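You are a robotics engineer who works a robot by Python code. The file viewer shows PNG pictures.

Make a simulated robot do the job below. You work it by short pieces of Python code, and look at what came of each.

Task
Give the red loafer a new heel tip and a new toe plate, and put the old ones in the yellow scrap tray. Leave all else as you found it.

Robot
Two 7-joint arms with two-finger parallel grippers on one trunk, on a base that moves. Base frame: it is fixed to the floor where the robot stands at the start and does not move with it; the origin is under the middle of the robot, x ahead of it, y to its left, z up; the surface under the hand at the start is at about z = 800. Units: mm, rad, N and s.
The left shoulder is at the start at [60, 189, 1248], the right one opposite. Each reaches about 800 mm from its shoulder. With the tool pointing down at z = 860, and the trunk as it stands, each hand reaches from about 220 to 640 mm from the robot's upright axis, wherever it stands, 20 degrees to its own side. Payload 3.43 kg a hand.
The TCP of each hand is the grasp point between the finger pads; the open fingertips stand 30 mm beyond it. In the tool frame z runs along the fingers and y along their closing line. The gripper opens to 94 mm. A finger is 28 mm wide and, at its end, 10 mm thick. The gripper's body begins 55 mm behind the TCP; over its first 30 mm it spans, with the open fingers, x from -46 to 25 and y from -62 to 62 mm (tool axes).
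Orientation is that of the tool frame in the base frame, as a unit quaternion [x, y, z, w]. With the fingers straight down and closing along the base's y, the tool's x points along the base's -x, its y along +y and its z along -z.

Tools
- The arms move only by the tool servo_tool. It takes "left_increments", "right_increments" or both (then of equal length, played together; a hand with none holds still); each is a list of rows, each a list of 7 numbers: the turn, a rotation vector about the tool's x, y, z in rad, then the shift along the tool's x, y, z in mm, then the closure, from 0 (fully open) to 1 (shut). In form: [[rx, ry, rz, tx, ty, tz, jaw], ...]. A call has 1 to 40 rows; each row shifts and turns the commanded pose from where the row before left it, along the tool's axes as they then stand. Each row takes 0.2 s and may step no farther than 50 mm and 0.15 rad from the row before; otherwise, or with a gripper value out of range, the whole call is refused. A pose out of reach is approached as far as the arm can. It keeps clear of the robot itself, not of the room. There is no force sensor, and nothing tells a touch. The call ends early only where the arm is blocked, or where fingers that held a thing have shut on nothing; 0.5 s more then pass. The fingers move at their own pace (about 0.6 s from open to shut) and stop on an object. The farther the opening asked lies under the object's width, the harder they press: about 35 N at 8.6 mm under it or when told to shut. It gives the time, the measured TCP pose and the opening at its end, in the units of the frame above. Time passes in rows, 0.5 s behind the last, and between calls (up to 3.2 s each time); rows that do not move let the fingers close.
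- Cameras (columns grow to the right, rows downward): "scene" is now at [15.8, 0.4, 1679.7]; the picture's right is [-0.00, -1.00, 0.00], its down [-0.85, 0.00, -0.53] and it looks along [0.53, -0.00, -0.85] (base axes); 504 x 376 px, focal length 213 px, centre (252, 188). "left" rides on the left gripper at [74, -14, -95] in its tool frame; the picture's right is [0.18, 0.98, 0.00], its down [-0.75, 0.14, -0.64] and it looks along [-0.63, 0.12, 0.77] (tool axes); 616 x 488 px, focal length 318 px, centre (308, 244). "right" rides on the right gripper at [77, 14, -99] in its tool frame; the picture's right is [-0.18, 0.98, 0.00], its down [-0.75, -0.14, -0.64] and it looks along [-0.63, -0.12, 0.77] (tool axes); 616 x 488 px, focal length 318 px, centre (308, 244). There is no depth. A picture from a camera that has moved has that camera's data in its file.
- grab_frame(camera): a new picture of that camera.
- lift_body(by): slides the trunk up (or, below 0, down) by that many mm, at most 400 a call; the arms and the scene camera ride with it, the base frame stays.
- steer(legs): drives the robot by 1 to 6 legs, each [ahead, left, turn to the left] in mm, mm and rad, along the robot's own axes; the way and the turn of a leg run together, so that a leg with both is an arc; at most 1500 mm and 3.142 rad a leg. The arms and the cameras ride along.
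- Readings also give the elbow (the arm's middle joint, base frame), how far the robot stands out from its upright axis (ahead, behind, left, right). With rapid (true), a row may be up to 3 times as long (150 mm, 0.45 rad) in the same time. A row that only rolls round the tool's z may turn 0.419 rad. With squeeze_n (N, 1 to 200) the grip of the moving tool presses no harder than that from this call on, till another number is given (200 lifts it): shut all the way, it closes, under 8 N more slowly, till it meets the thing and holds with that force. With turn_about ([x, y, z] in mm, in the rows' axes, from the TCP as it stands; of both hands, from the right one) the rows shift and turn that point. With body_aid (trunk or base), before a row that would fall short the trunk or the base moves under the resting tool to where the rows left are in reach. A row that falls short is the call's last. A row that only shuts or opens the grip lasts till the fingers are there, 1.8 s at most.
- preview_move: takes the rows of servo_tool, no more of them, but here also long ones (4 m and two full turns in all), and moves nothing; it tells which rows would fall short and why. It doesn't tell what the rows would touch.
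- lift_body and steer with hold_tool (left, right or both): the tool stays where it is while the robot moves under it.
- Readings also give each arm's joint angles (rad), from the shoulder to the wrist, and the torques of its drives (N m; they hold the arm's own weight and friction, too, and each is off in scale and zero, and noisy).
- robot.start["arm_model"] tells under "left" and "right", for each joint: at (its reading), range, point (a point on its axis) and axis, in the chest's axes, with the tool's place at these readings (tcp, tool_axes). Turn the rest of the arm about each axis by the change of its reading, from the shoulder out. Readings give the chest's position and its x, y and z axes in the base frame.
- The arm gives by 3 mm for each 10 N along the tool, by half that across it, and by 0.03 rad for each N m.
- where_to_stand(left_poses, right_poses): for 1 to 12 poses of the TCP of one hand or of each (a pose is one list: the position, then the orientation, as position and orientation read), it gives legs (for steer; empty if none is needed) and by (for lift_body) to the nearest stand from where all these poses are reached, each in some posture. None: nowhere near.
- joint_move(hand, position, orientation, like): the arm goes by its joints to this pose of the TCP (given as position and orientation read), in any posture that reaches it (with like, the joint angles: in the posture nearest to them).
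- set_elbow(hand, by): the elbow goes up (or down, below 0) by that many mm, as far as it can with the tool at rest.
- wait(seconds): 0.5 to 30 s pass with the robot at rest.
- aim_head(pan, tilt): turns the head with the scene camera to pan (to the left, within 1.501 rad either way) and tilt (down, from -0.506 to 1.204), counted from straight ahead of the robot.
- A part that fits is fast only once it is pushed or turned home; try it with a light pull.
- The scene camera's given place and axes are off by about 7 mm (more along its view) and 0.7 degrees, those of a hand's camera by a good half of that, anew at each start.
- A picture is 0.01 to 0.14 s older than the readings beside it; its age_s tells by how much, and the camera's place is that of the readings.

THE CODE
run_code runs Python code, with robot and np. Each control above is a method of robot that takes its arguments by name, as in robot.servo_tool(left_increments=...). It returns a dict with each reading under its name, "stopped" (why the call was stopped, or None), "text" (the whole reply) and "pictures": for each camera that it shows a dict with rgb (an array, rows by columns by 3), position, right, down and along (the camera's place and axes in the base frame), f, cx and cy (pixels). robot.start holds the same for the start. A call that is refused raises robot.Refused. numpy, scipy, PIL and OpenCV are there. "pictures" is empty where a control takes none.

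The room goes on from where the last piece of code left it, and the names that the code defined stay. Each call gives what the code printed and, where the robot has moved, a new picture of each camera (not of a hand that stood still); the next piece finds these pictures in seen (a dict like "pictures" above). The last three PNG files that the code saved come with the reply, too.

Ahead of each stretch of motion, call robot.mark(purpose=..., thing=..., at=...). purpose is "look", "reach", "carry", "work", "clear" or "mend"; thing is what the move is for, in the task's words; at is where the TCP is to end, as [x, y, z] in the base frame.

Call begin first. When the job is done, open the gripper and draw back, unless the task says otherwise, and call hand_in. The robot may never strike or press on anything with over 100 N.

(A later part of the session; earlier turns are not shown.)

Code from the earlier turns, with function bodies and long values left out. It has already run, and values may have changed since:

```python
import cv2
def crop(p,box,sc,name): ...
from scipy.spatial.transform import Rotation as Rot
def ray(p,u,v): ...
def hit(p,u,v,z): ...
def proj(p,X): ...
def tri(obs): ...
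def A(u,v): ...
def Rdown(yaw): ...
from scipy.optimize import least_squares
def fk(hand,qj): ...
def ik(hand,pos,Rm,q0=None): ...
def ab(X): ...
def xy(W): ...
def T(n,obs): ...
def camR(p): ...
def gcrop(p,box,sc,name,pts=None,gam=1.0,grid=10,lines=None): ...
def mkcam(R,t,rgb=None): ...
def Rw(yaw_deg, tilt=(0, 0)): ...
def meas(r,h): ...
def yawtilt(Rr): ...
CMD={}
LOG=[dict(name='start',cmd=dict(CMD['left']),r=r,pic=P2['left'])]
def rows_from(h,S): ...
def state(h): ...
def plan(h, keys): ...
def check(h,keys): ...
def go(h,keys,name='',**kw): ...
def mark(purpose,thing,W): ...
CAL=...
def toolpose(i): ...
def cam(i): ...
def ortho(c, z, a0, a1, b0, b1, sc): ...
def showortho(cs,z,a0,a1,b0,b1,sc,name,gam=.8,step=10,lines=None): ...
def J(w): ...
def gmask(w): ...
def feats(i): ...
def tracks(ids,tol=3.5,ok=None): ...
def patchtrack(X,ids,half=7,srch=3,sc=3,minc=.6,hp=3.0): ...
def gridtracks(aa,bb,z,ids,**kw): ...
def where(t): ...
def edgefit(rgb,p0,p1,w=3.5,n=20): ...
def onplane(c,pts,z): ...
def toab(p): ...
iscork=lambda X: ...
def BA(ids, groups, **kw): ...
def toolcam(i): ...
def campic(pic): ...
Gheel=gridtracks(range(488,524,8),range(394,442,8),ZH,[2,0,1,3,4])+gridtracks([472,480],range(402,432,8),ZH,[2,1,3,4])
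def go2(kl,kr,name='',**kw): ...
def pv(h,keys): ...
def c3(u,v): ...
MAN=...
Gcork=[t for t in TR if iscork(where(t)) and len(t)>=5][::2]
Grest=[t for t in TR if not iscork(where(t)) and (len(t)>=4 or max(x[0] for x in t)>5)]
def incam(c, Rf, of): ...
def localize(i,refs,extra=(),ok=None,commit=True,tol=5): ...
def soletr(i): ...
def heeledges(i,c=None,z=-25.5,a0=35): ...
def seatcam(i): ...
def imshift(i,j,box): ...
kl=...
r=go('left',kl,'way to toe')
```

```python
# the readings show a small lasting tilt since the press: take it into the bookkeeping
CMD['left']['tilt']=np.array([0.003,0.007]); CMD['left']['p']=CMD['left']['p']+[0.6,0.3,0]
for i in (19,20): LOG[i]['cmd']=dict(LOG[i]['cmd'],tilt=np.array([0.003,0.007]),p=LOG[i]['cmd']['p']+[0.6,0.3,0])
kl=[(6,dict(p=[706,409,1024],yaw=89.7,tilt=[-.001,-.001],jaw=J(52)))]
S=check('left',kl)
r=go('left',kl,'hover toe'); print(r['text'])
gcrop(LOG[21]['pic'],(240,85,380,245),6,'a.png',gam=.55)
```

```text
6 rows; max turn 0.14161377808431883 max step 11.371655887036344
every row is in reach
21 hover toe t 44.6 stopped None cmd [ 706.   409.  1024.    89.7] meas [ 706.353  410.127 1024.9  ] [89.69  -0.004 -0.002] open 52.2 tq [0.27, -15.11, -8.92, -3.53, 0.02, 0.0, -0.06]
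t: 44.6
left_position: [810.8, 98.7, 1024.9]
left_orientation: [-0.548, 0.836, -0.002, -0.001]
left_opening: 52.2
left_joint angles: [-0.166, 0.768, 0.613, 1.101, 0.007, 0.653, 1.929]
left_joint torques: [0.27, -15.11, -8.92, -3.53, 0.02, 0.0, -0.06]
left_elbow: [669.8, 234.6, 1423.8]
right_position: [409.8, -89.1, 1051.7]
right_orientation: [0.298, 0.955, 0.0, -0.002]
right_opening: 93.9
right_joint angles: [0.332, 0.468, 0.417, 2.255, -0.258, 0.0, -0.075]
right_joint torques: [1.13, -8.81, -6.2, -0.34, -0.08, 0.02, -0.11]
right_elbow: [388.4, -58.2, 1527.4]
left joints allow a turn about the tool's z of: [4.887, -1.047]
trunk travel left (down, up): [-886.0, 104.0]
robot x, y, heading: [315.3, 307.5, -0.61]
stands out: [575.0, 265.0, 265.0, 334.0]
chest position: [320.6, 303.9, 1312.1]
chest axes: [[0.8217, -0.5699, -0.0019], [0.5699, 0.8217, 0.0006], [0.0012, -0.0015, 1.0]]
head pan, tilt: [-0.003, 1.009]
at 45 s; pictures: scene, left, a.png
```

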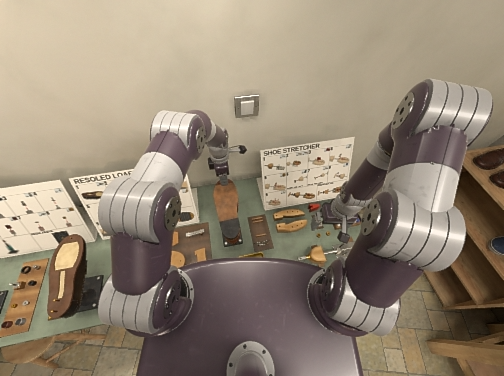

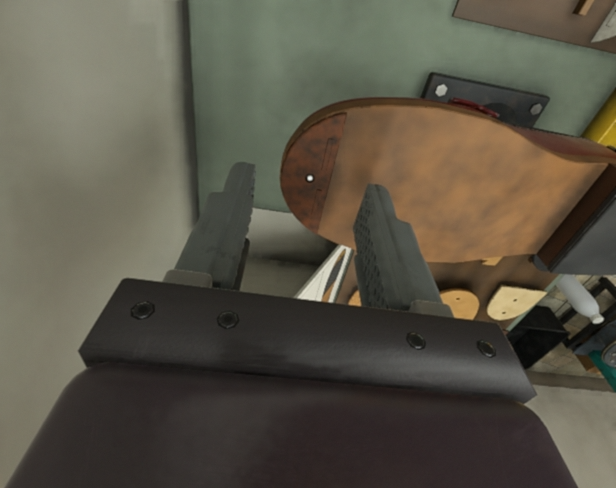

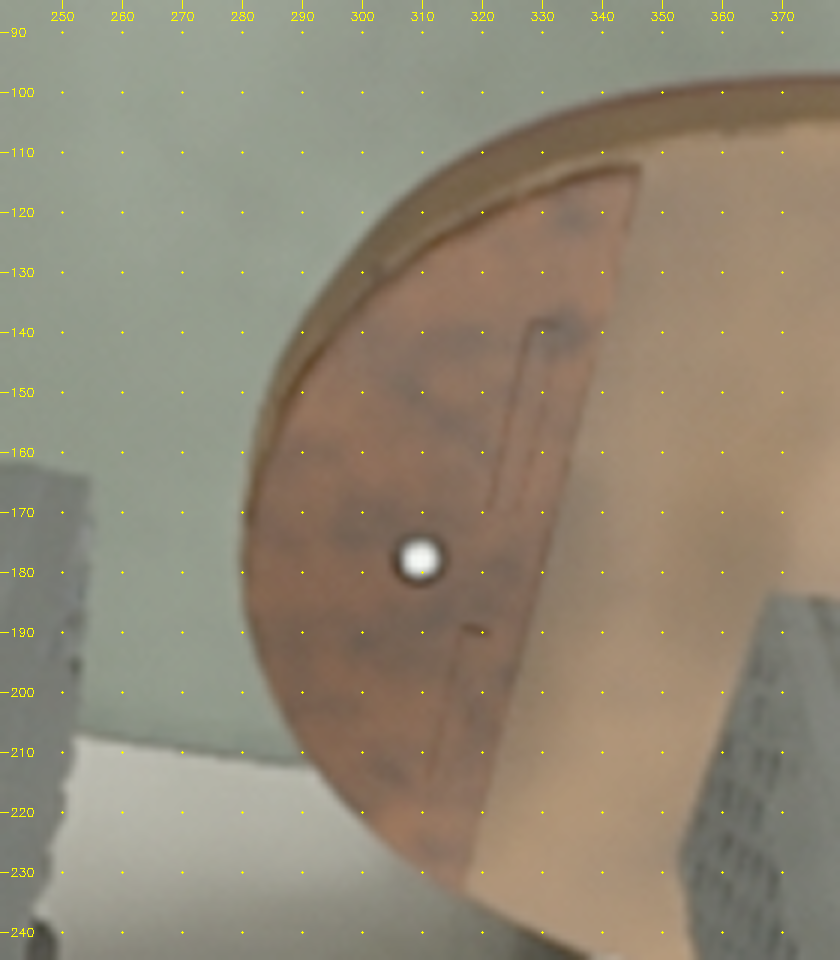

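```python
for n,t in {'R':[(20,211.5,114.5),(21,346,113.3)],'L':[(20,278.3,224.5),(21,317,233.5)],'blotch':[(20,221,142.5),(21,333.5,140)],'heel L':[(20,568,128),(21,547,272)]}.items(): print(n,*tri([(cam(i),u,v) for i,u,v in t]))
for z in (955,962,970):
    G=gridtracks(range(560,690,15),range(390,441,25),z,[20,21],half=10,srch=6,hp=6,minc=.7)
    print(z,len(G)); 
    if z==962: print(np.array([where(t) for t in G]).round(1))
gcrop(LOG[21]['pic'],(400,0,616,290),4,'a.png',gam=.55)
```

```text
R [694.024 371.8   972.889] [array([0.3, 0.8]), array([ 0.3, -0.8])]
L [693.88  445.104 973.858] [array([-0. , -0.1]), array([-0. ,  0.1])]
blotch [697.165 385.338 974.099] [array([0.1, 0.2]), array([ 0.1, -0.2])]
heel L [526.336 454.285 967.721] [array([0. , 0.2]), array([ 0.1, -0.1])]
955 4
962 14
[[559.6 415.4 961. ]
 [575.3 389.3 963.2]
 [575.6 414.6 963.7]
 [575.8 438.2 964.7]
 [591.5 388.2 968.5]
 [591.6 411.7 969.2]
 [591.5 436.2 968.5]
 [606.1 387.9 969.9]
 [606.2 411.5 970.3]
 [606.2 435.1 970.6]
 [620.3 411.6 969. ]
 [634.8 387.8 970.2]
 [634.7 411.5 970.2]
 [649.1 387.8 970. ]]
970 14
at 45 s; pictures: a.png
```

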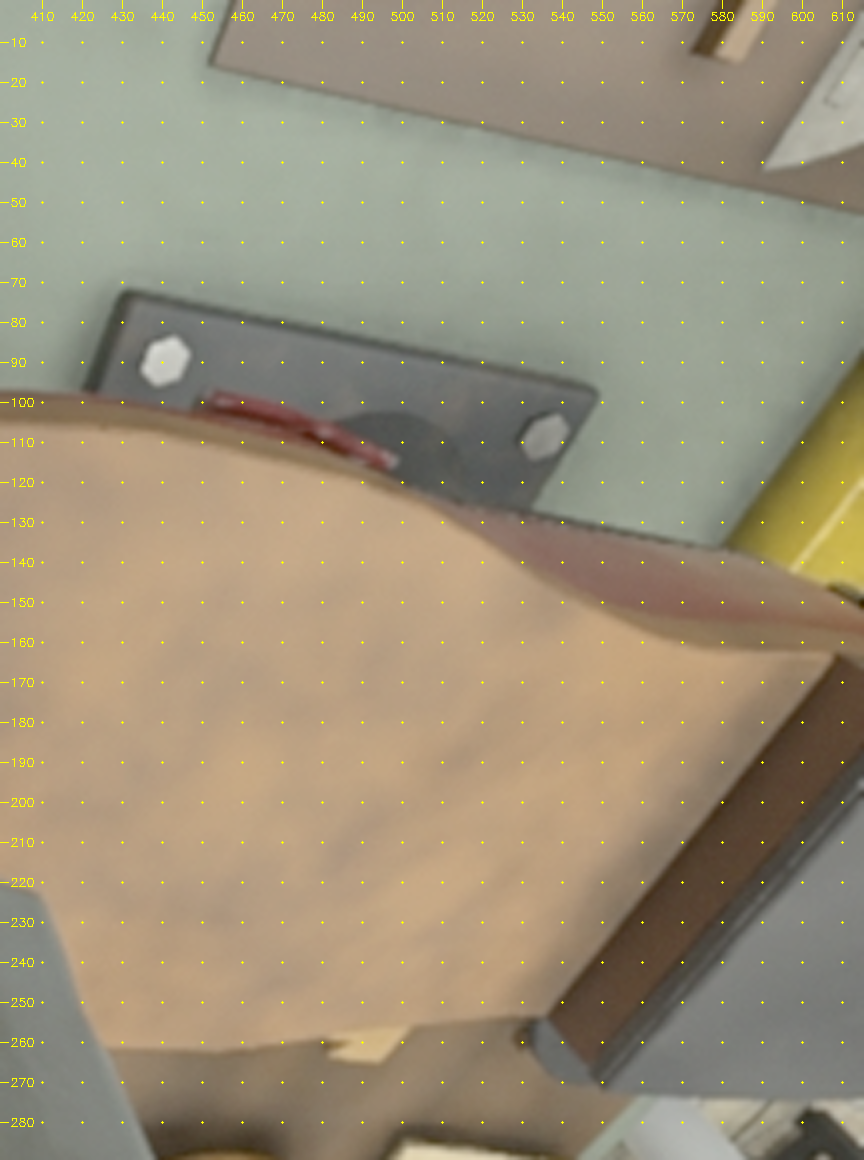

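```python
showortho([cam(20),cam(21)],973,670,740,360,460,7,'b.png',gam=.55)
mark('reach','old toe plate',[707.5,408.5,1001])
r=go('left',[(4,dict(p=[706.8,407.8,1006.5],yaw=89.8,tilt=[0.001,-.008],jaw=J(38)))],'above toe plate')
showortho([cam(21),cam(22)],973,670,740,360,460,7,'c.png',gam=.55)
```

```text
22 above toe plate t 46.0 stopped None cmd [ 706.8  407.8 1006.5   89.8] meas [ 709.176  408.617 1006.2  ] [89.787  0.004 -0.012] open 37.3 tq [0.05, -15.36, -9.07, -3.28, -0.05, 0.03, 0.01]
at 46 s; pictures: scene, left, b.png, c.png
```

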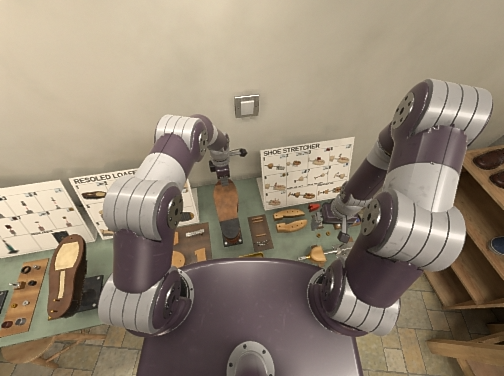

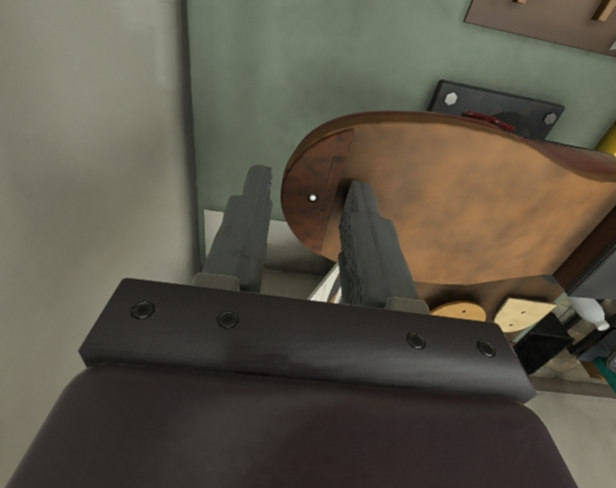

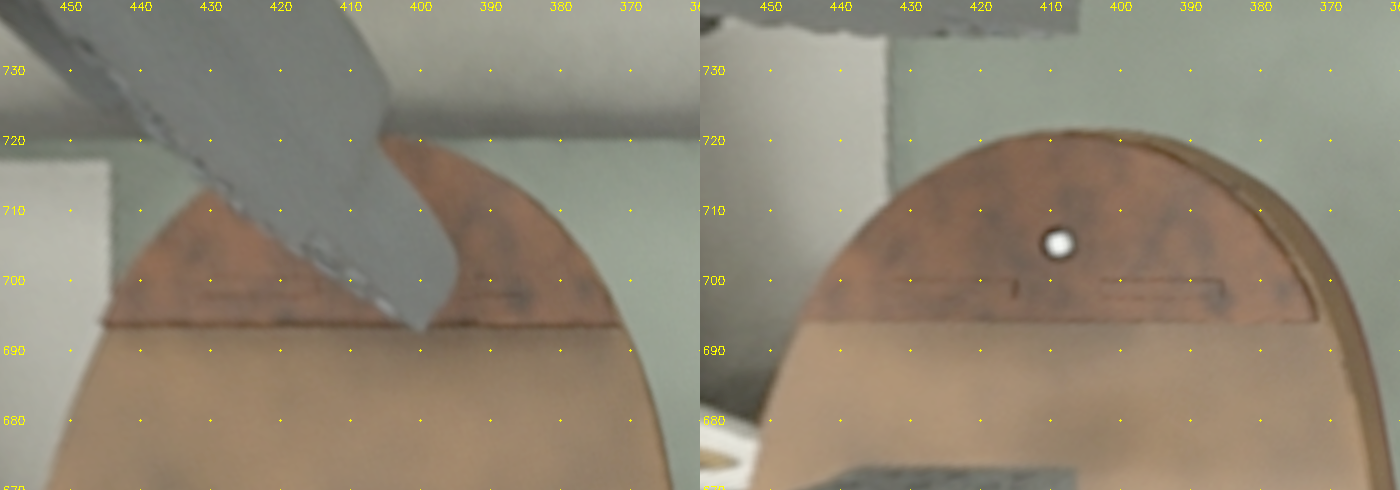

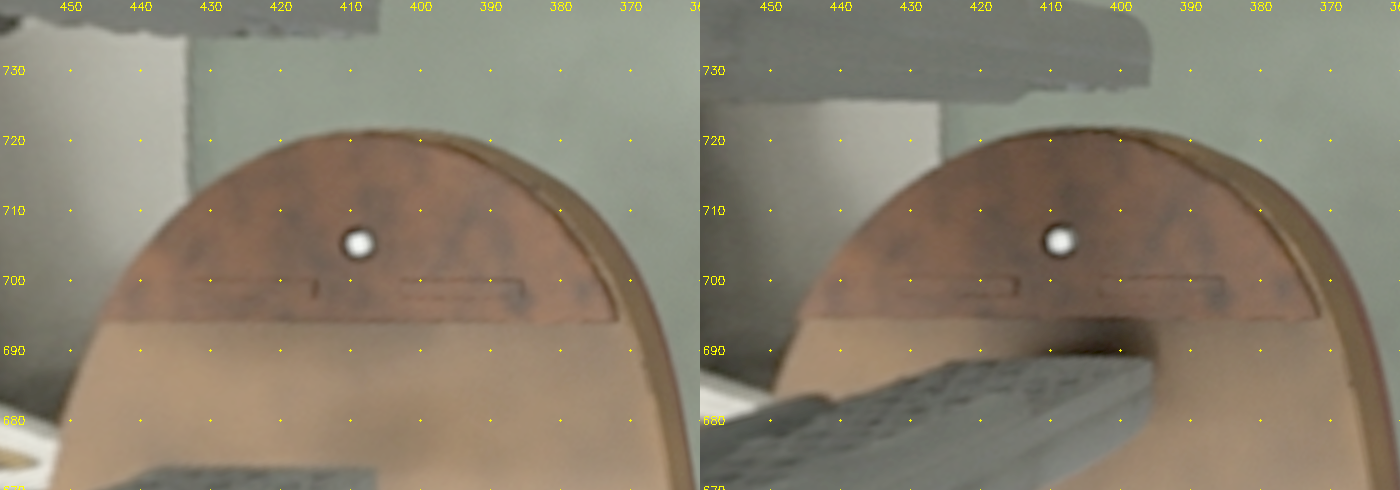

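```python
def blob(i,u,v,rad=7,dark=False):
    g=cv2.cvtColor(LOG[i]['pic']['rgb'],cv2.COLOR_RGB2GRAY).astype(float); g=-g if dark else g
    yy,xx=np.mgrid[:488,:616]
    for _ in range(3):
        m=(xx-u)**2+(yy-v)**2<rad**2; lo,hi=np.percentile(g[m],15),np.percentile(g[m],90); w=np.clip((g-lo)/(hi-lo)-.3,0,.4)*m; u,v=(w*xx).sum()/w.sum(),(w*yy).sum()/w.sum()
    return (i,u,v)
MAN['bolt near R']=[blob(21,535.6,108.3,8),blob(22,550,119,8),blob(8,517,62.5,15),blob(9,142.5,185,11),blob(6,567,177,15),blob(5,275,86,8)]
MAN['bolt far R']=[blob(21,440.7,89.7,9),blob(22,451,98.5,9)]
MAN['mat far L']=[(21,451.8,15.7),(9,255,13.8)]
MAN['heel top L']=[(20,568,128),(21,549,272),(2,359,230),(1,354.7,191.7),(0,139.3,96)]
Gplate=[t for X in ([702,388],[706,395],[712,400],[714,410],[712,419],[706,426],[702,433]) for t in [patchtrack([*X,973],[21,22]+([20] if X[1]<396 or X[1]>430 else []),half=4,srch=2,sc=4,minc=.7,hp=2.5)] if t]
Gfore=gridtracks(range(612,665,10),range(382,425,10),970.5,[21,20,22],half=8,srch=3,hp=5,minc=.8)
Gshank=gridtracks([560,575,590],range(395,440,14),964,[21,20,22,0,1],half=8,srch=5,hp=5,minc=.8)
print(len(Gplate),len(Gfore),len(Gshank))
ids=[0,1,2,3,4,5,6,8,9,20,21,22]
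T2=[t for t in tracks([0,1,2,20,21,22],tol=5) if max(x[0] for x in t)>=20]
sel=lambda G:[tt for t in G for tt in [[x for x in t if x[0] in ids]] if len(tt)>=2]
out=BA(ids,[(sel(Gheel)[::2],True),(Gplate,True),(Gfore,True),(sel(Gcork)[::2],True),(sel(Grest)[::2],False),(sel(list(MAN.values())),False),(T2,False)],fixt=True)
print(out[1].round(1)); print(out[2][:,2].round(1))
for n in ('bolt near R','bolt far R','mat far L','heel top L'): print(n,*tri([(cam(i),u,v) for i,u,v in MAN[n]]))
CT=mkcam(CAL['R'].as_matrix(),CAL['t'])
for i in (1,2,9,19,20,21,22):
    w=LOG[i]['r']['left_opening']; ys=[]
    for sg in (-1,1):
        pts=edgefit(LOG[i]['pic']['rgb'],proj(CT,[11,sg*w/2,30]),proj(CT,[(-10 if (sg>0 or w>70) else 9),sg*w/2,30]),w=3); ys.append(np.median(onplane(CT,pts,30)[:,1]))
    print(i,w,np.round(ys,2),round(ys[1]-ys[0]-w,2),round(ys[1]-w/2,2))
```

```text
7 23 11
med err 0.07931518693328599 cal rot deg [-0.006 -0.401  0.16 ] +- [0.035 0.035 0.05 ] t [  82.801  -14.05  -104.4  ] +- [0.01 0.01 0.01] off [1.252 0.44  0.462] [0.001 0.001 0.001]
0 fit-cmd [ 1.55 -0.31  0.04] [0.001 0.001 0.002] meas [0. 0. 0.] [0.002 0.002 0.002] pic [ 2.  -1.2  1. ] [0.003 0.    0.002]
1 fit-cmd [0.84 0.53 0.32] [ 0.    -0.001  0.001] meas [1.1 1.1 0.5] [-0.002 -0.002  0.002] pic [ 0.9  1.1 -0.2] [ 0.    -0.003  0.001]
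2 fit-cmd [1.13 0.86 1.39] [ 0.001 -0.    -0.002] meas [ 1.4  0.9 -0.2] [ 0.002  0.002 -0.002] pic [1.1 0.3 1.5] [ 0.002  0.001 -0.   ]
3 fit-cmd [1.06 0.69 0.89] [ 0.002  0.003 -0.001] meas [ 1.   1.  -0.3] [ 0.002  0.002 -0.002] pic [2.1 0.6 0.7] [ 0.003  0.004 -0.002]
4 fit-cmd [0.82 0.2  0.46] [ 0.002  0.002 -0.   ] meas [ 0.6  1.2 -0.3] [0.002 0.002 0.   ] pic [2.2 0.5 0.7] [ 0.004  0.001 -0.001]
5 fit-cmd [1.34 1.25 0.68] [0.001 0.001 0.004] meas [0.9 2.5 2. ] [0.    0.    0.002] pic [0.  0.9 2. ] [ 0.    -0.002  0.004]
6 fit-cmd [ 1.58 -0.17  0.17] [0.    0.    0.004] meas [ 0.6 -0.5 -0.2] [-0.001  0.003  0.006] pic [ 0.9 -1.5  1.5] [ 0.001 -0.     0.006]
8 fit-cmd [ 1.09 -0.21  0.47] [ 0.001 -0.     0.005] meas [0.9 0.8 1.6] [ 0.    -0.003  0.003] pic [ 3.  -2.3  0.4] [ 0.001 -0.002  0.003]
9 fit-cmd [2.17 0.7  0.53] [0.003 0.003 0.003] meas [1.8 1.1 0.4] [0.005 0.003 0.006] pic [1.7 0.4 0.5] [0.003 0.005 0.003]
20 fit-cmd [ 1.43  0.82 -0.08] [-0.    -0.001  0.002] meas [2.  1.3 0.1] [0.001 0.001 0.001] pic [ 2.   0.7 -0.6] [-0.002  0.001  0.002]
21 fit-cmd [0.72 0.55 0.58] [ 0.001  0.    -0.002] meas [0.4 1.1 0.9] [-0.003 -0.001 -0.   ] pic [ 1.3  0.1 -0.2] [-0.004 -0.002 -0.001]
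22 fit-cmd [1.43 0.42 0.14] [ 0.001 -0.     0.001] meas [ 2.4  0.8 -0.3] [ 0.003 -0.004 -0.   ] pic [ 0.3 -0.3 -0.2] [0.003 0.001 0.   ]
plane 0 19 z 971.3262984454442 median 971.344907584622
plane 1 7 z 971.0667412772348 median 970.8925914612631
plane 2 23 z 968.1804589887975 median 968.1451831384262
plane 3 35 z 813.6443187495677 median 813.6813304711403
[[702.2 389.1 971.2]
 [706.3 395.9 971.7]
 [712.5 400.5 972.7]
 [714.4 411.6 970.7]
 [712.3 421.6 969.3]
 [706.2 427.9 970.8]
 [702.5 434.9 970.9]]
[968.2 968.  968.  968.2 968.  966.8 967.8 966.9 968.1 969.6 968.  968.  968.1 968.9 967.2 968.1 968.4 968.8 968.6 969.  968.4 969.7 969. ]
bolt near R [490.808 384.316 814.825] [array([ 0.1, -0. ]), array([-0.1,  0.1]), array([ 0.2, -0. ]), array([ 0.1, -0.2]), array([0.3, 0.3]), array([ 0.1, -0.3])]
bolt far R [591.416 382.254 822.611] [array([ 0., -0.]), array([-0.,  0.])]
mat far L [597.628 330.697 798.748] [array([-0. ,  0.3]), array([ 0.4, -0.1])]
heel top L [527.868 452.945 970.701] [array([-0.4,  0.1]), array([ 0.7, -0.1]), array([-0. ,  0.4]), array([-0.3,  0.1]), array([ 0.6, -0.4])]
1 93.7 [-47.2   47.03] 0.54 0.18
2 80.9 [-40.76  40.51] 0.38 0.06
9 84.6 [-42.55  42.33] 0.28 0.03
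19 83.8 [-42.21  41.95] 0.36 0.05
20 62.8 [-31.43  31.68] 0.31 0.28
21 52.2 [-26.5   26.53] 0.83 0.43
22 37.3 [-18.56  18.67] -0.07 0.02
at 46 s; pictures: none, as the robot has not moved
```

```python
r=go('left',[(4,dict(p=[706.6,409.0,997.3],tilt=[0.0,-.008]))],'touch sole')
def relfit(i,ref,sets,prior=True):
    # pose of view i against view ref, from patches on planes of known height
    X=[];U=[]
    for pts,kw in sets:
        for P_ in pts:
            t=patchtrack(P_,[ref,i],**kw)
            if t: X.append(P_);U.append(t[1][1:])
    X=np.array(X,float);U=np.array(U); c=LOG[i]['cmd']; Rc=Rw(c['yaw'],c['tilt']); pm,Rm=meas(LOG[i]['r'],'left')
    def pose(x): return c['p']+x[:3],Rot.from_rotvec(x[3:]/300)*Rc
    def f(x):
        pt,Rt=pose(x); e=(proj(mkcam((Rt*CAL['R']).as_matrix(),pt+Rt.apply(CAL['t'])),X)-U).ravel()/.2
        return np.r_[e,(pt-pm)/2,(Rt*Rm.inv()).as_rotvec()/(.003 if prior else .05)]
    sol=least_squares(f,np.zeros(6),loss='soft_l1'); sol=least_squares(f,sol.x,loss='cauchy'); sd=np.sqrt(np.diag(np.linalg.inv(sol.jac.T@sol.jac)))
    LOG[i]['fit']=pose(sol.x)
    print(i,'vs',ref,'n',len(X),'med',np.median(abs(sol.fun)).round(2),'pose',pose(sol.x)[0],np.array(yawtilt(pose(sol.x)[1])),'fit-cmd',sol.x[:3],sol.x[3:]/300,'sd',sd[:3].round(2))
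ZS=968.4
SOLE=([[a,b,ZS] for a in range(606,655,8) for b in range(382,447,8)]+[[a,b,ZS] for a in (662,670) for b in (378,384)],dict(half=8,srch=3,hp=4,minc=.8))
PLATE=([[*X,971] for X in ([702,388],[706,395],[710,400],[706,410],[712,410],[710,419],[706,426],[702,433])],dict(half=4,srch=3,sc=4,minc=.7,hp=2.5))
relfit(23,22,[SOLE,PLATE]); relfit(23,22,[SOLE,PLATE])
for n in ('bolt near R',): X=where(MAN[n]); print(proj(cam(23),X),blob(23,*proj(cam(23),X),8))
gcrop(LOG[23]['pic'],(240,120,390,280),6,'a.png',gam=.55)
```

```text
23 touch sole t 47.0 stopped None cmd [706.6 409.  997.3  89.8] meas [708.126 409.799 999.9  ] [89.786  0.002 -0.011] open 37.3 tq [0.98, -13.04, -7.99, -2.89, -0.15, -0.2, -0.06]
23 vs 22 n 70 med 0.74 pose [ 708.237  408.633 1000.739] [89.77   0.002 -0.01 ] fit-cmd [ 1.637 -0.367  3.439] [ 0.002 -0.002 -0.001] sd [0.06 0.11 0.16]
23 vs 22 n 74 med 0.68 pose [ 708.232  408.698 1000.618] [89.792  0.002 -0.009] fit-cmd [ 1.632 -0.302  3.318] [ 0.002 -0.001 -0.   ] sd [0.06 0.11 0.16]
[555.715 120.791] (23, np.float64(556.0336134453781), np.float64(121.43432590427474))
at 47 s; pictures: scene, left, a.png
```

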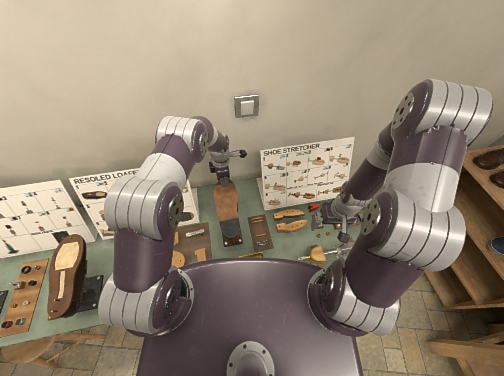

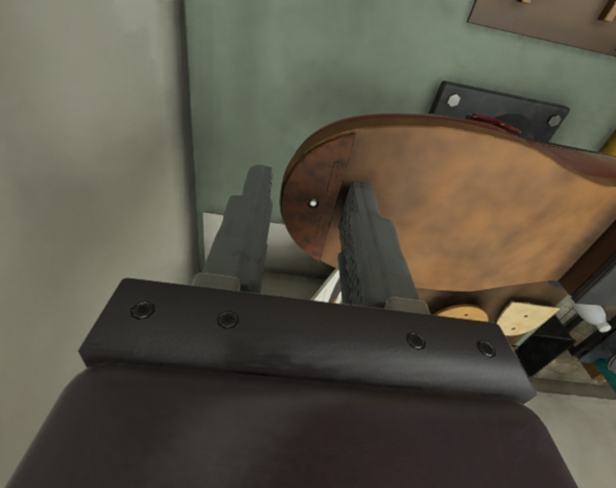

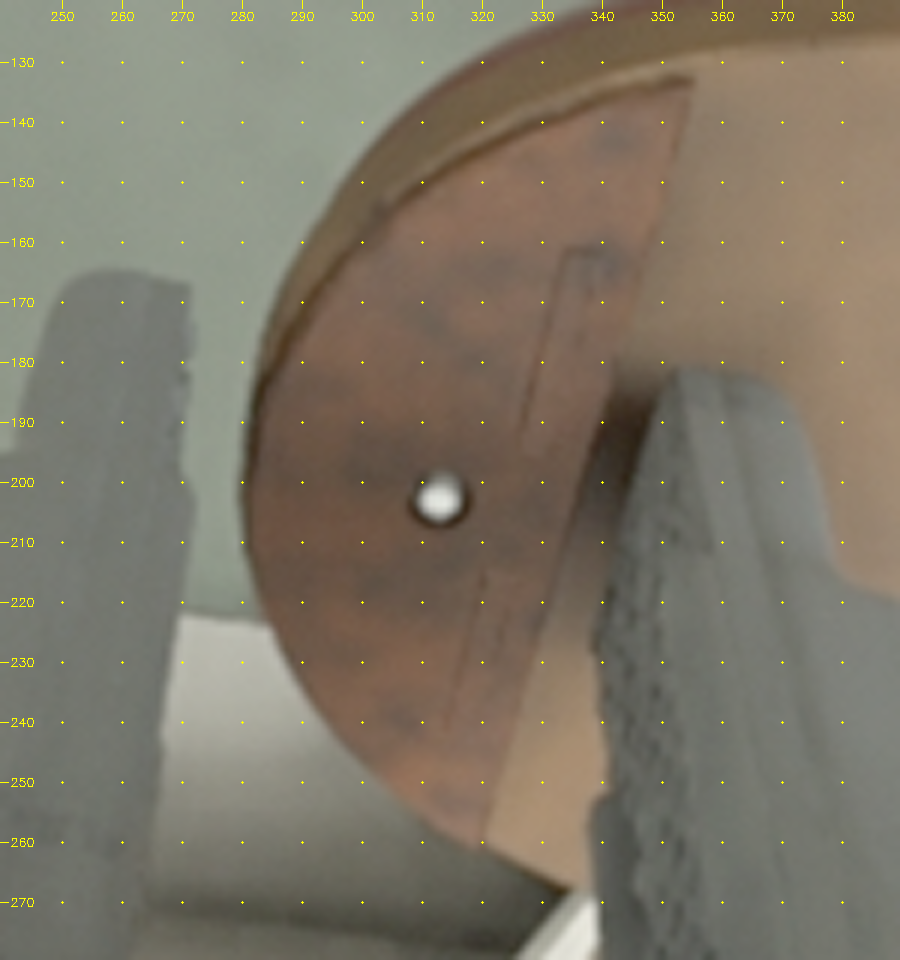

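```python
r=go('left',[(2,dict(p=[706.4,409.0,999.6])),(2,dict(jaw=J(24))),(1,dict(jaw=1.0))],'grip old plate')
relfit(24,22,[SOLE]); relfit(24,22,[SOLE,PLATE])
gcrop(LOG[24]['pic'],(240,120,390,280),6,'a.png',gam=.55)
showortho([toolcam(23),toolcam(24)],-28,-50,50,-35,35,9,'b.png',gam=.55)
```

```text
24 grip old plate t 48.8 stopped None cmd [706.4 409.  999.6  89.8] meas [ 706.392  410.035 1000.7  ] [89.787  0.004 -0.012] open 26.5 tq [-0.51, -15.48, -9.4, -3.78, 0.22, -0.23, -0.04]
24 vs 22 n 53 med 0.59 pose [ 707.522  409.401 1000.879] [89.834  0.003 -0.012] fit-cmd [1.122 0.401 1.279] [ 0.003 -0.004  0.001] sd [0.13 0.13 0.31]
24 vs 22 n 61 med 0.61 pose [ 707.612  409.332 1000.74 ] [89.802  0.003 -0.01 ] fit-cmd [1.212 0.332 1.14 ] [ 0.003 -0.002  0.   ] sd [0.07 0.11 0.17]
at 49 s; pictures: scene, left, a.png, b.png
```

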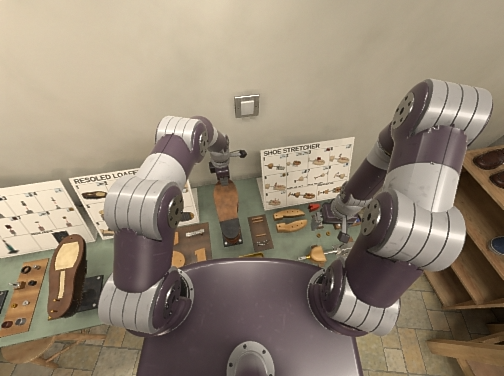

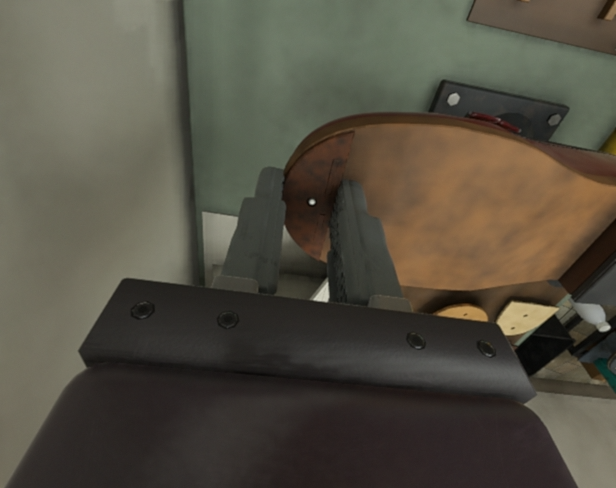

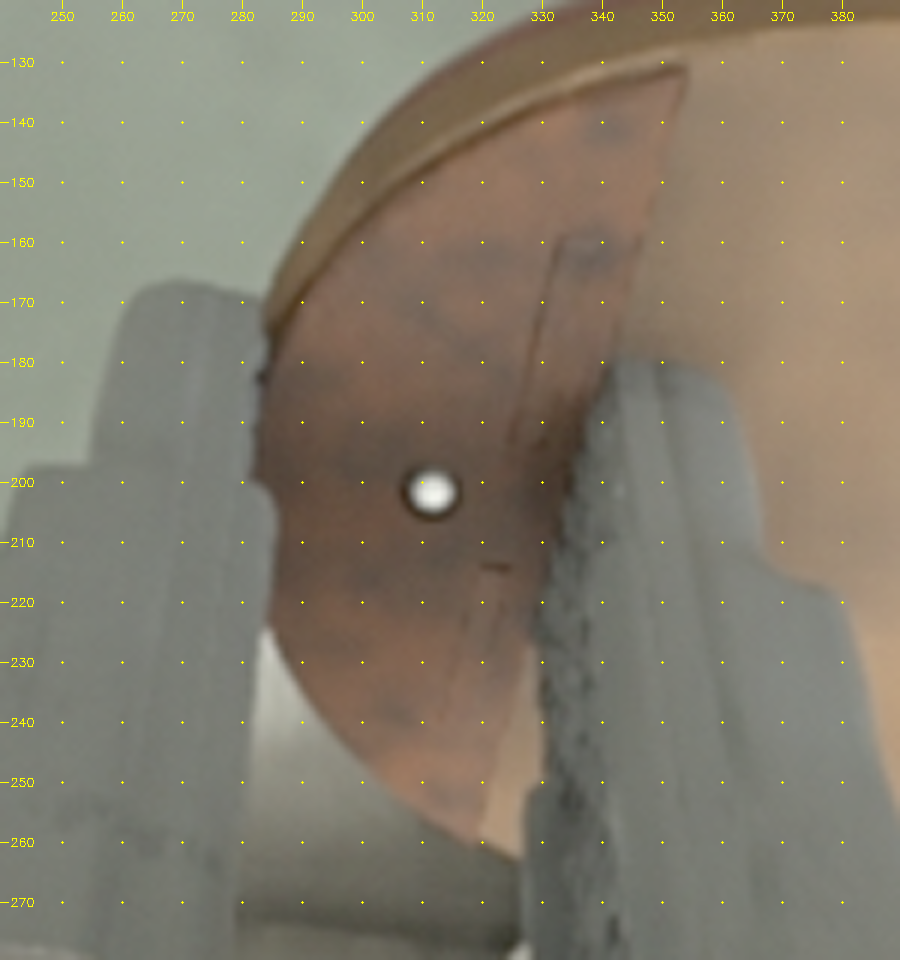

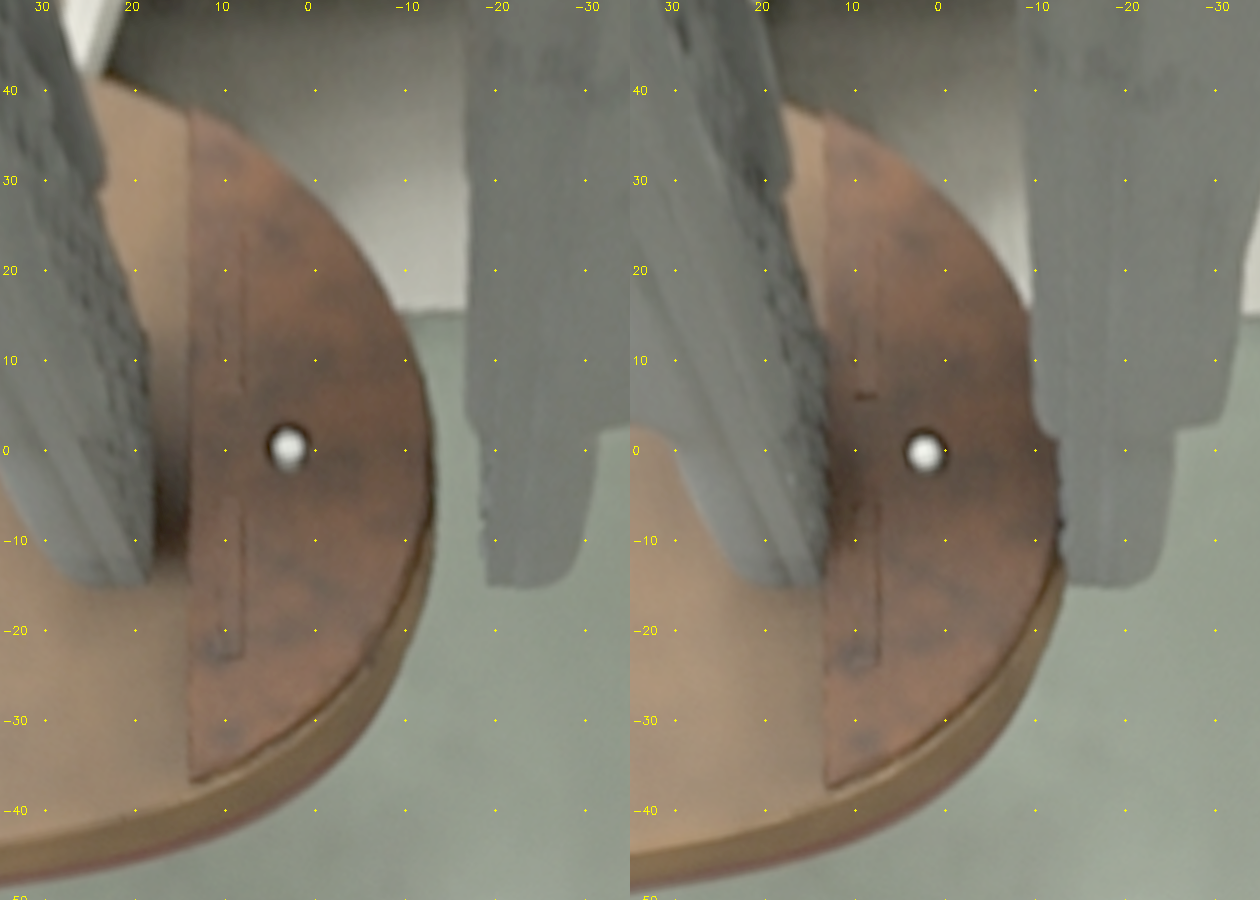

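```python
mark('work','old toe plate',[707.5,409,1006.5])
r=go('left',[(4,dict(dp=[0,0,6.5]))],'pull old plate')
relfit(25,22,[SOLE]); relfit(25,22,[SOLE],prior=False)
print('sole',imshift(24,25,(420,150,520,260)),'sole edge',imshift(24,25,(300,108,380,126)),'plate',imshift(24,25,(305,152,345,175)),'bolt',imshift(24,25,(435,80,470,108)))
showortho([toolcam(24),toolcam(25)],-28,-50,50,-35,35,9,'b.png',gam=.55)
```

```text
25 pull old plate t 50.0 stopped None cmd [ 706.4  409.  1006.1   89.8] meas [ 707.718  409.733 1005.   ] [89.787  0.003 -0.009] open 26.5 tq [0.0, -14.83, -9.63, -3.67, 0.01, 0.05, -0.04]
25 vs 22 n 54 med 0.51 pose [ 707.846  408.58  1007.072] [89.691  0.004 -0.011] fit-cmd [ 1.446 -0.42   0.972] [ 0.004 -0.003 -0.002] sd [0.13 0.14 0.32]
25 vs 22 n 54 med 0.52 pose [ 707.767  408.486 1007.131] [89.656  0.006 -0.012] fit-cmd [ 1.367 -0.514  1.031] [ 0.006 -0.004 -0.003] sd [0.13 0.15 0.38]
Traceback (most recent call last):
  File "code56", line 5, in <module>
    print('sole',imshift(24,25,(420,150,520,260)),'sole edge',imshift(24,25,(300,108,380,126)),'plate',imshift(24,25,(305,152,345,175)),'bolt',imshift(24,25,(435,80,470,108)))
                 ~~~~~~~^^^^^^^^^^^^^^^^^^^^^^^^^
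  File "code46", line 6, in imshift
    cc,W=cv2.findTransformECC(A_[box[1]:box[3],box[0]:box[2]].copy(),B_,W,cv2.MOTION_TRANSLATION,(3,100,1e-5),None,1)
         ~~~~~~~~~~~~~~~~~~~~^^^^^^^^^^^^^^^^^^^^^^^^^^^^^^^^^^^^^^^^^^^^^^^^^^^^^^^^^^^^^^^^^^^^^^^^^^^^^^^^^^^^^^^^
cv2.error: OpenCV(4.12.0) /io/opencv/modules/video/src/ecc.cpp:589: error: (-7:Iterations do not converge) The algorithm stopped before its convergence. The correlation is going to be minimized. Images may be uncorrelated or non-overlapped in function 'findTransformECC'
at 50 s; pictures: scene, left
```

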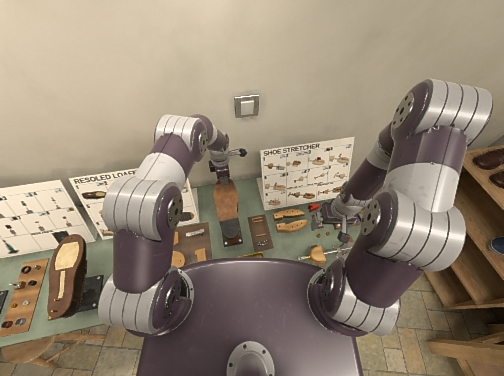

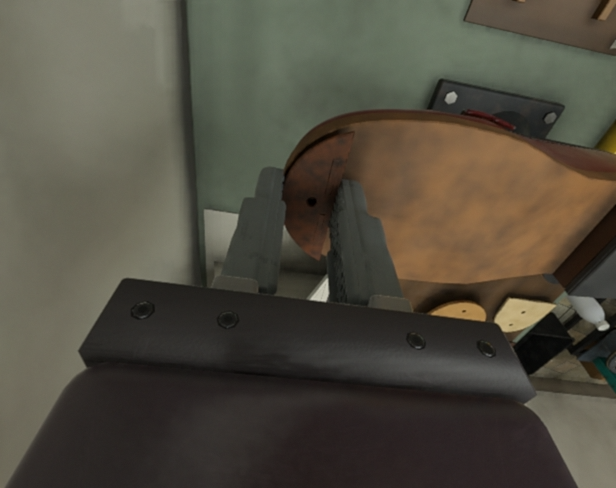

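```python
mark('carry','old toe plate to the yellow scrap tray',[376,432,836])
r=go('left',[(2,dict(p=[700,409.5,1016])),(3,dict(p=[650,412,1022],tilt=[0,0]))],'leaving toe')
showortho([cam(22),cam(26)],970.5,670,740,360,460,7,'b.png',gam=.55)
showortho([cam(8),cam(13)],810,290,450,280,500,3.3,'c.png',gam=.7,step=20)
showortho([toolcam(24),toolcam(26)],-28,-50,50,-35,35,7,'a.png',gam=.55)
```

```text
26 leaving toe t 51.4 stopped None cmd [ 650.   412.  1022.    89.8] meas [ 651.427  413.132 1022.6  ] [89.69  -0.004 -0.002] open 26.5 tq [0.46, -12.93, -9.19, -3.23, 0.09, 0.06, -0.11]
at 51 s; pictures: scene, left, b.png, c.png, a.png
```

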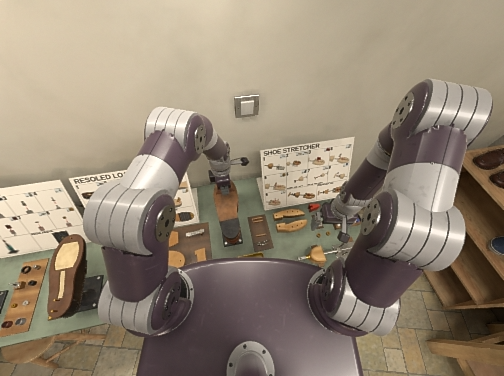

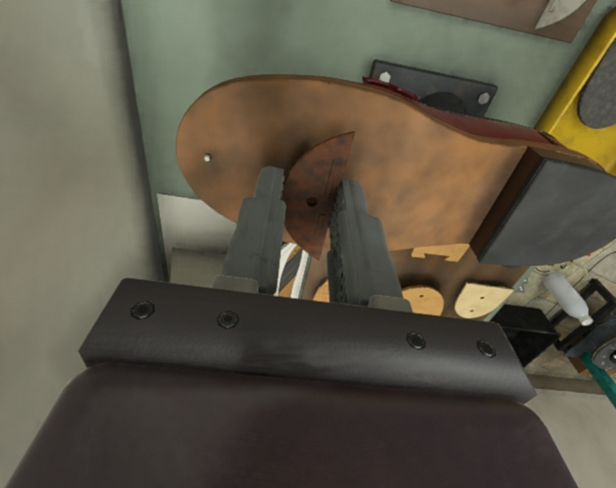

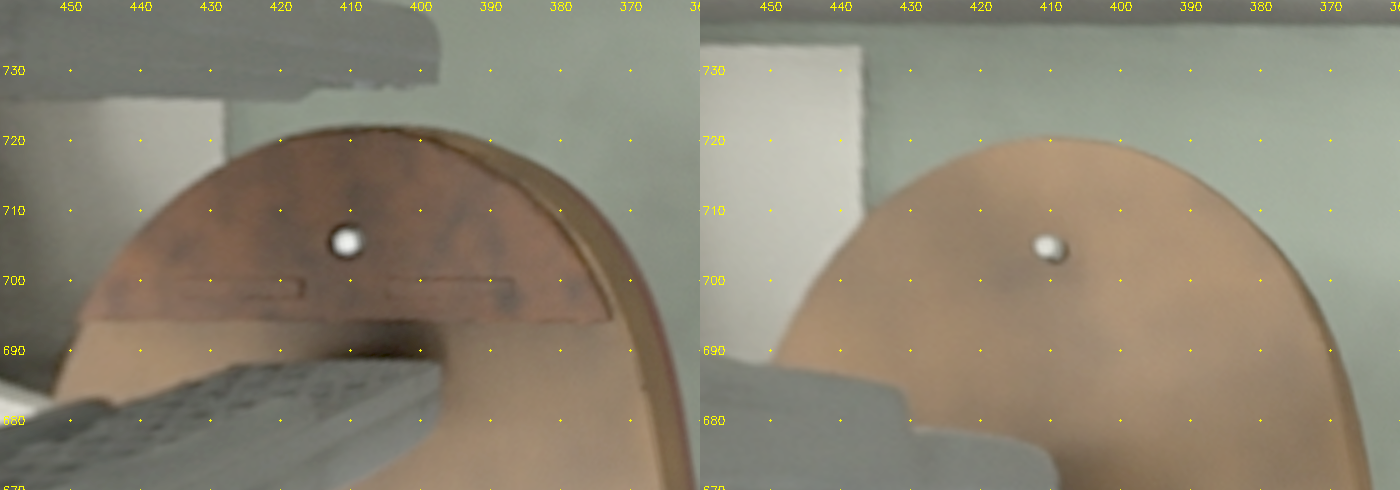

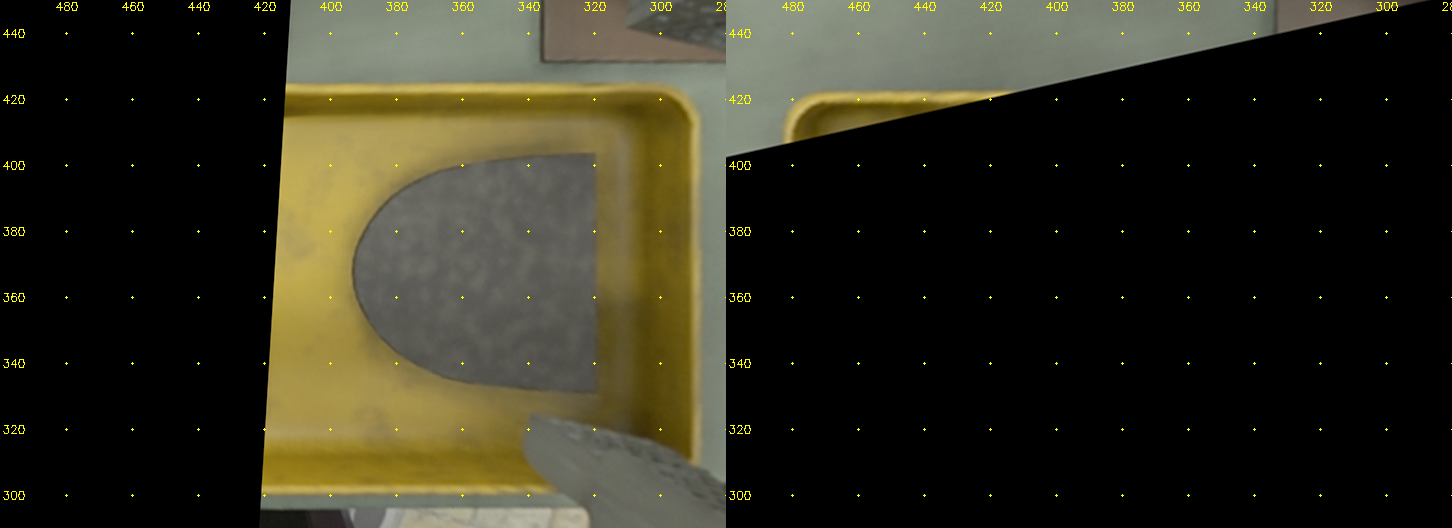

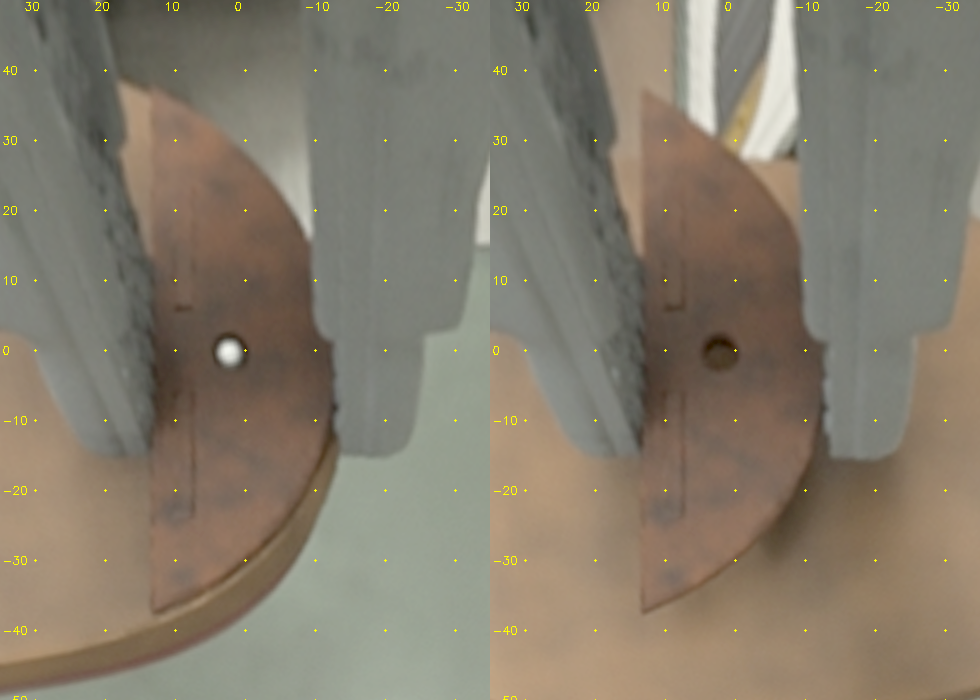

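```python
HIDEPL=[[275,120],[362,120],[345,270],[275,270]]
for i in (24,25,26): LOG[i]['hide']=HIDEPL
kl=[(6,dict(p=[450,422,1024],yaw=84)),(3,dict(p=[380,427,995],yaw=79)),(5,dict(p=[374,427,868],yaw=75)),(3,dict(p=[374,427,835.5]))]
S=check('left',kl)
txt=pv('left',kl)
if 'every row' in txt:
    r=go('left',kl,'plate in tray'); LOG[27]['hide']=HIDEPL
t=[(9,276.7,243.6),(3,155.5,26.5),(8,429.8,211)]
print(tri([(cam(i),u,v) for i,u,v in t])); print(where(MAN['toe L']),where(MAN['toe R']))
```

```text
17 rows; max turn 0.03280743749510054 max step 44.464714432446435
left hand would fall short: row 11, 12, 13, 14, 15, 16, 17 (row 11: the arm would meet the robot's body; short by 27.0 mm and 0.017 rad; another posture of the arm reaches the last pose; with body_aid the robot looks for a place from which the rows are in reach)
(array([465.061, 290.967, 811.164]), [array([-0. , -0.2]), array([0.5, 0.2]), array([-0.2,  0.5])])
[473.134 327.923 803.811] [473.349 252.498 802.979]
at 51 s; pictures: scene
```

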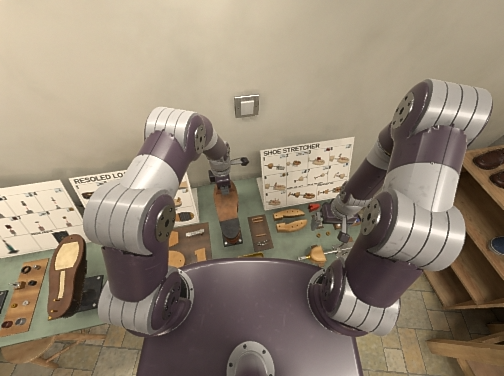

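```python
for yw,a,b,ty in ((90,374,430,0),(90,380,430,0),(75,380,427,0),(60,380,424,0),(105,380,430,0),(75,372,427,.08),(75,366,427,.12),(90,366,431,.12),(75,360,427,.16)):
    kl=[(6,dict(p=[455,422,1024],yaw=(90+yw)/2)),(3,dict(p=[a+10,b,995],yaw=(90+3*yw)/4,tilt=[0,ty*.6])),(5,dict(p=[a+ty*30,b,868],yaw=yw,tilt=[0,ty])),(3,dict(p=[a,b,836.5]))]
    print(yw,a,b,ty,pv('left',kl)[:150])
showortho([cam(13),cam(19)],810,430,610,235,345,4.6,'b.png',gam=.6)
```

```text
90 374 430 0 left hand would fall short: row 11, 12, 13, 14, 15, 16, 17 (row 11: the arm would meet the robot's body; short by 5.0 mm and 0.0 rad; another posture 
90 380 430 0 every row is in reach
75 380 427 0 every row is in reach
60 380 424 0 every row is in reach
105 380 430 0 every row is in reach
75 372 427 0.08 every row is in reach
75 366 427 0.12 every row is in reach
90 366 431 0.12 every row is in reach
75 360 427 0.16 every row is in reach
at 51 s; pictures: scene, b.png
```

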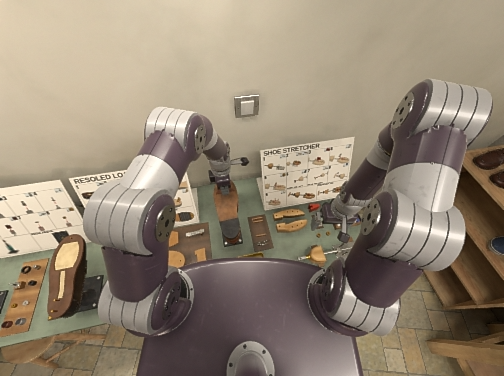

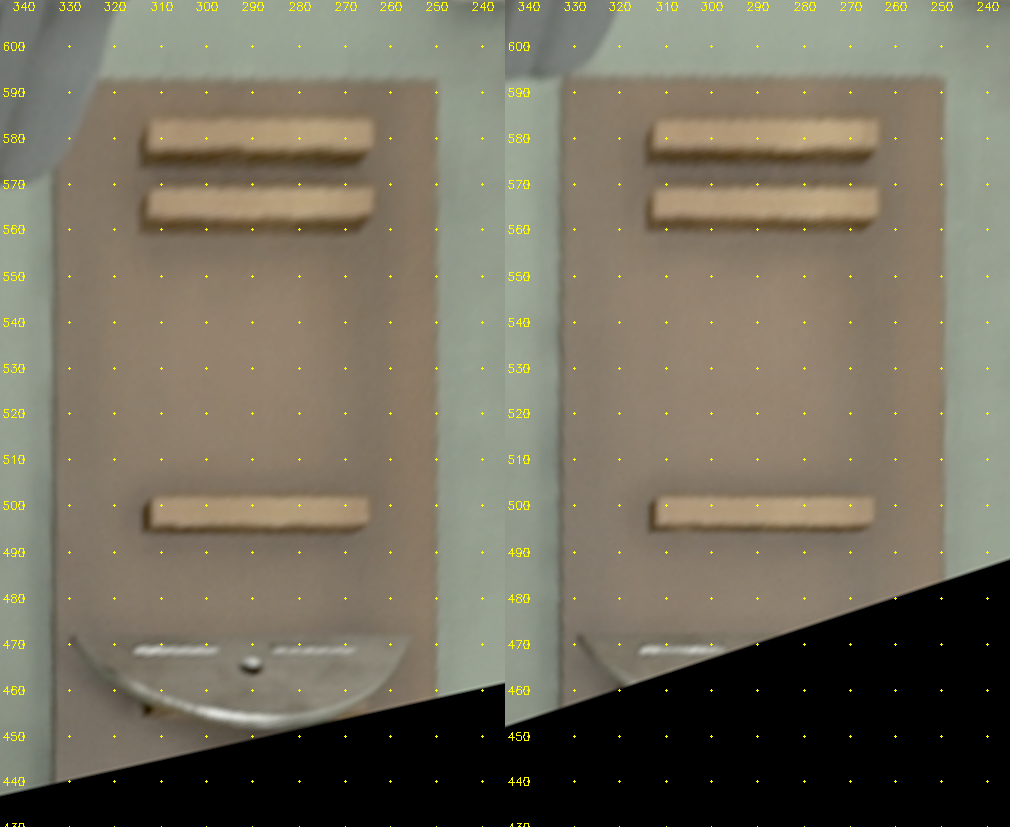

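```python
kl=[(6,dict(p=[455,422,1024],yaw=85)),(3,dict(p=[387,428,995],yaw=81)),(2,dict(p=[380,428,945],yaw=79)),(3,dict(p=[379,428,866],yaw=78)),(3,dict(p=[379,428,835.5]))]
S=check('left',kl)
if 'every row' in pv('left',kl):
    r=go('left',kl,'plate in tray'); LOG[27]['hide']=HIDEPL
    showortho([cam(27)],804,300,440,370,500,6,'c.png',gam=.7)
```

```text
17 rows; max turn 0.025233659138547172 max step 43.36330649121051
every row is in reach
27 plate in tray t 55.0 stopped None cmd [379.  428.  835.5  78. ] meas [380.095 429.355 834.   ] [77.868 -0.001 -0.002] open 26.5 tq [0.45, -9.64, -3.0, 1.67, -0.08, -0.07, 0.0]
at 55 s; pictures: scene, left, c.png
```

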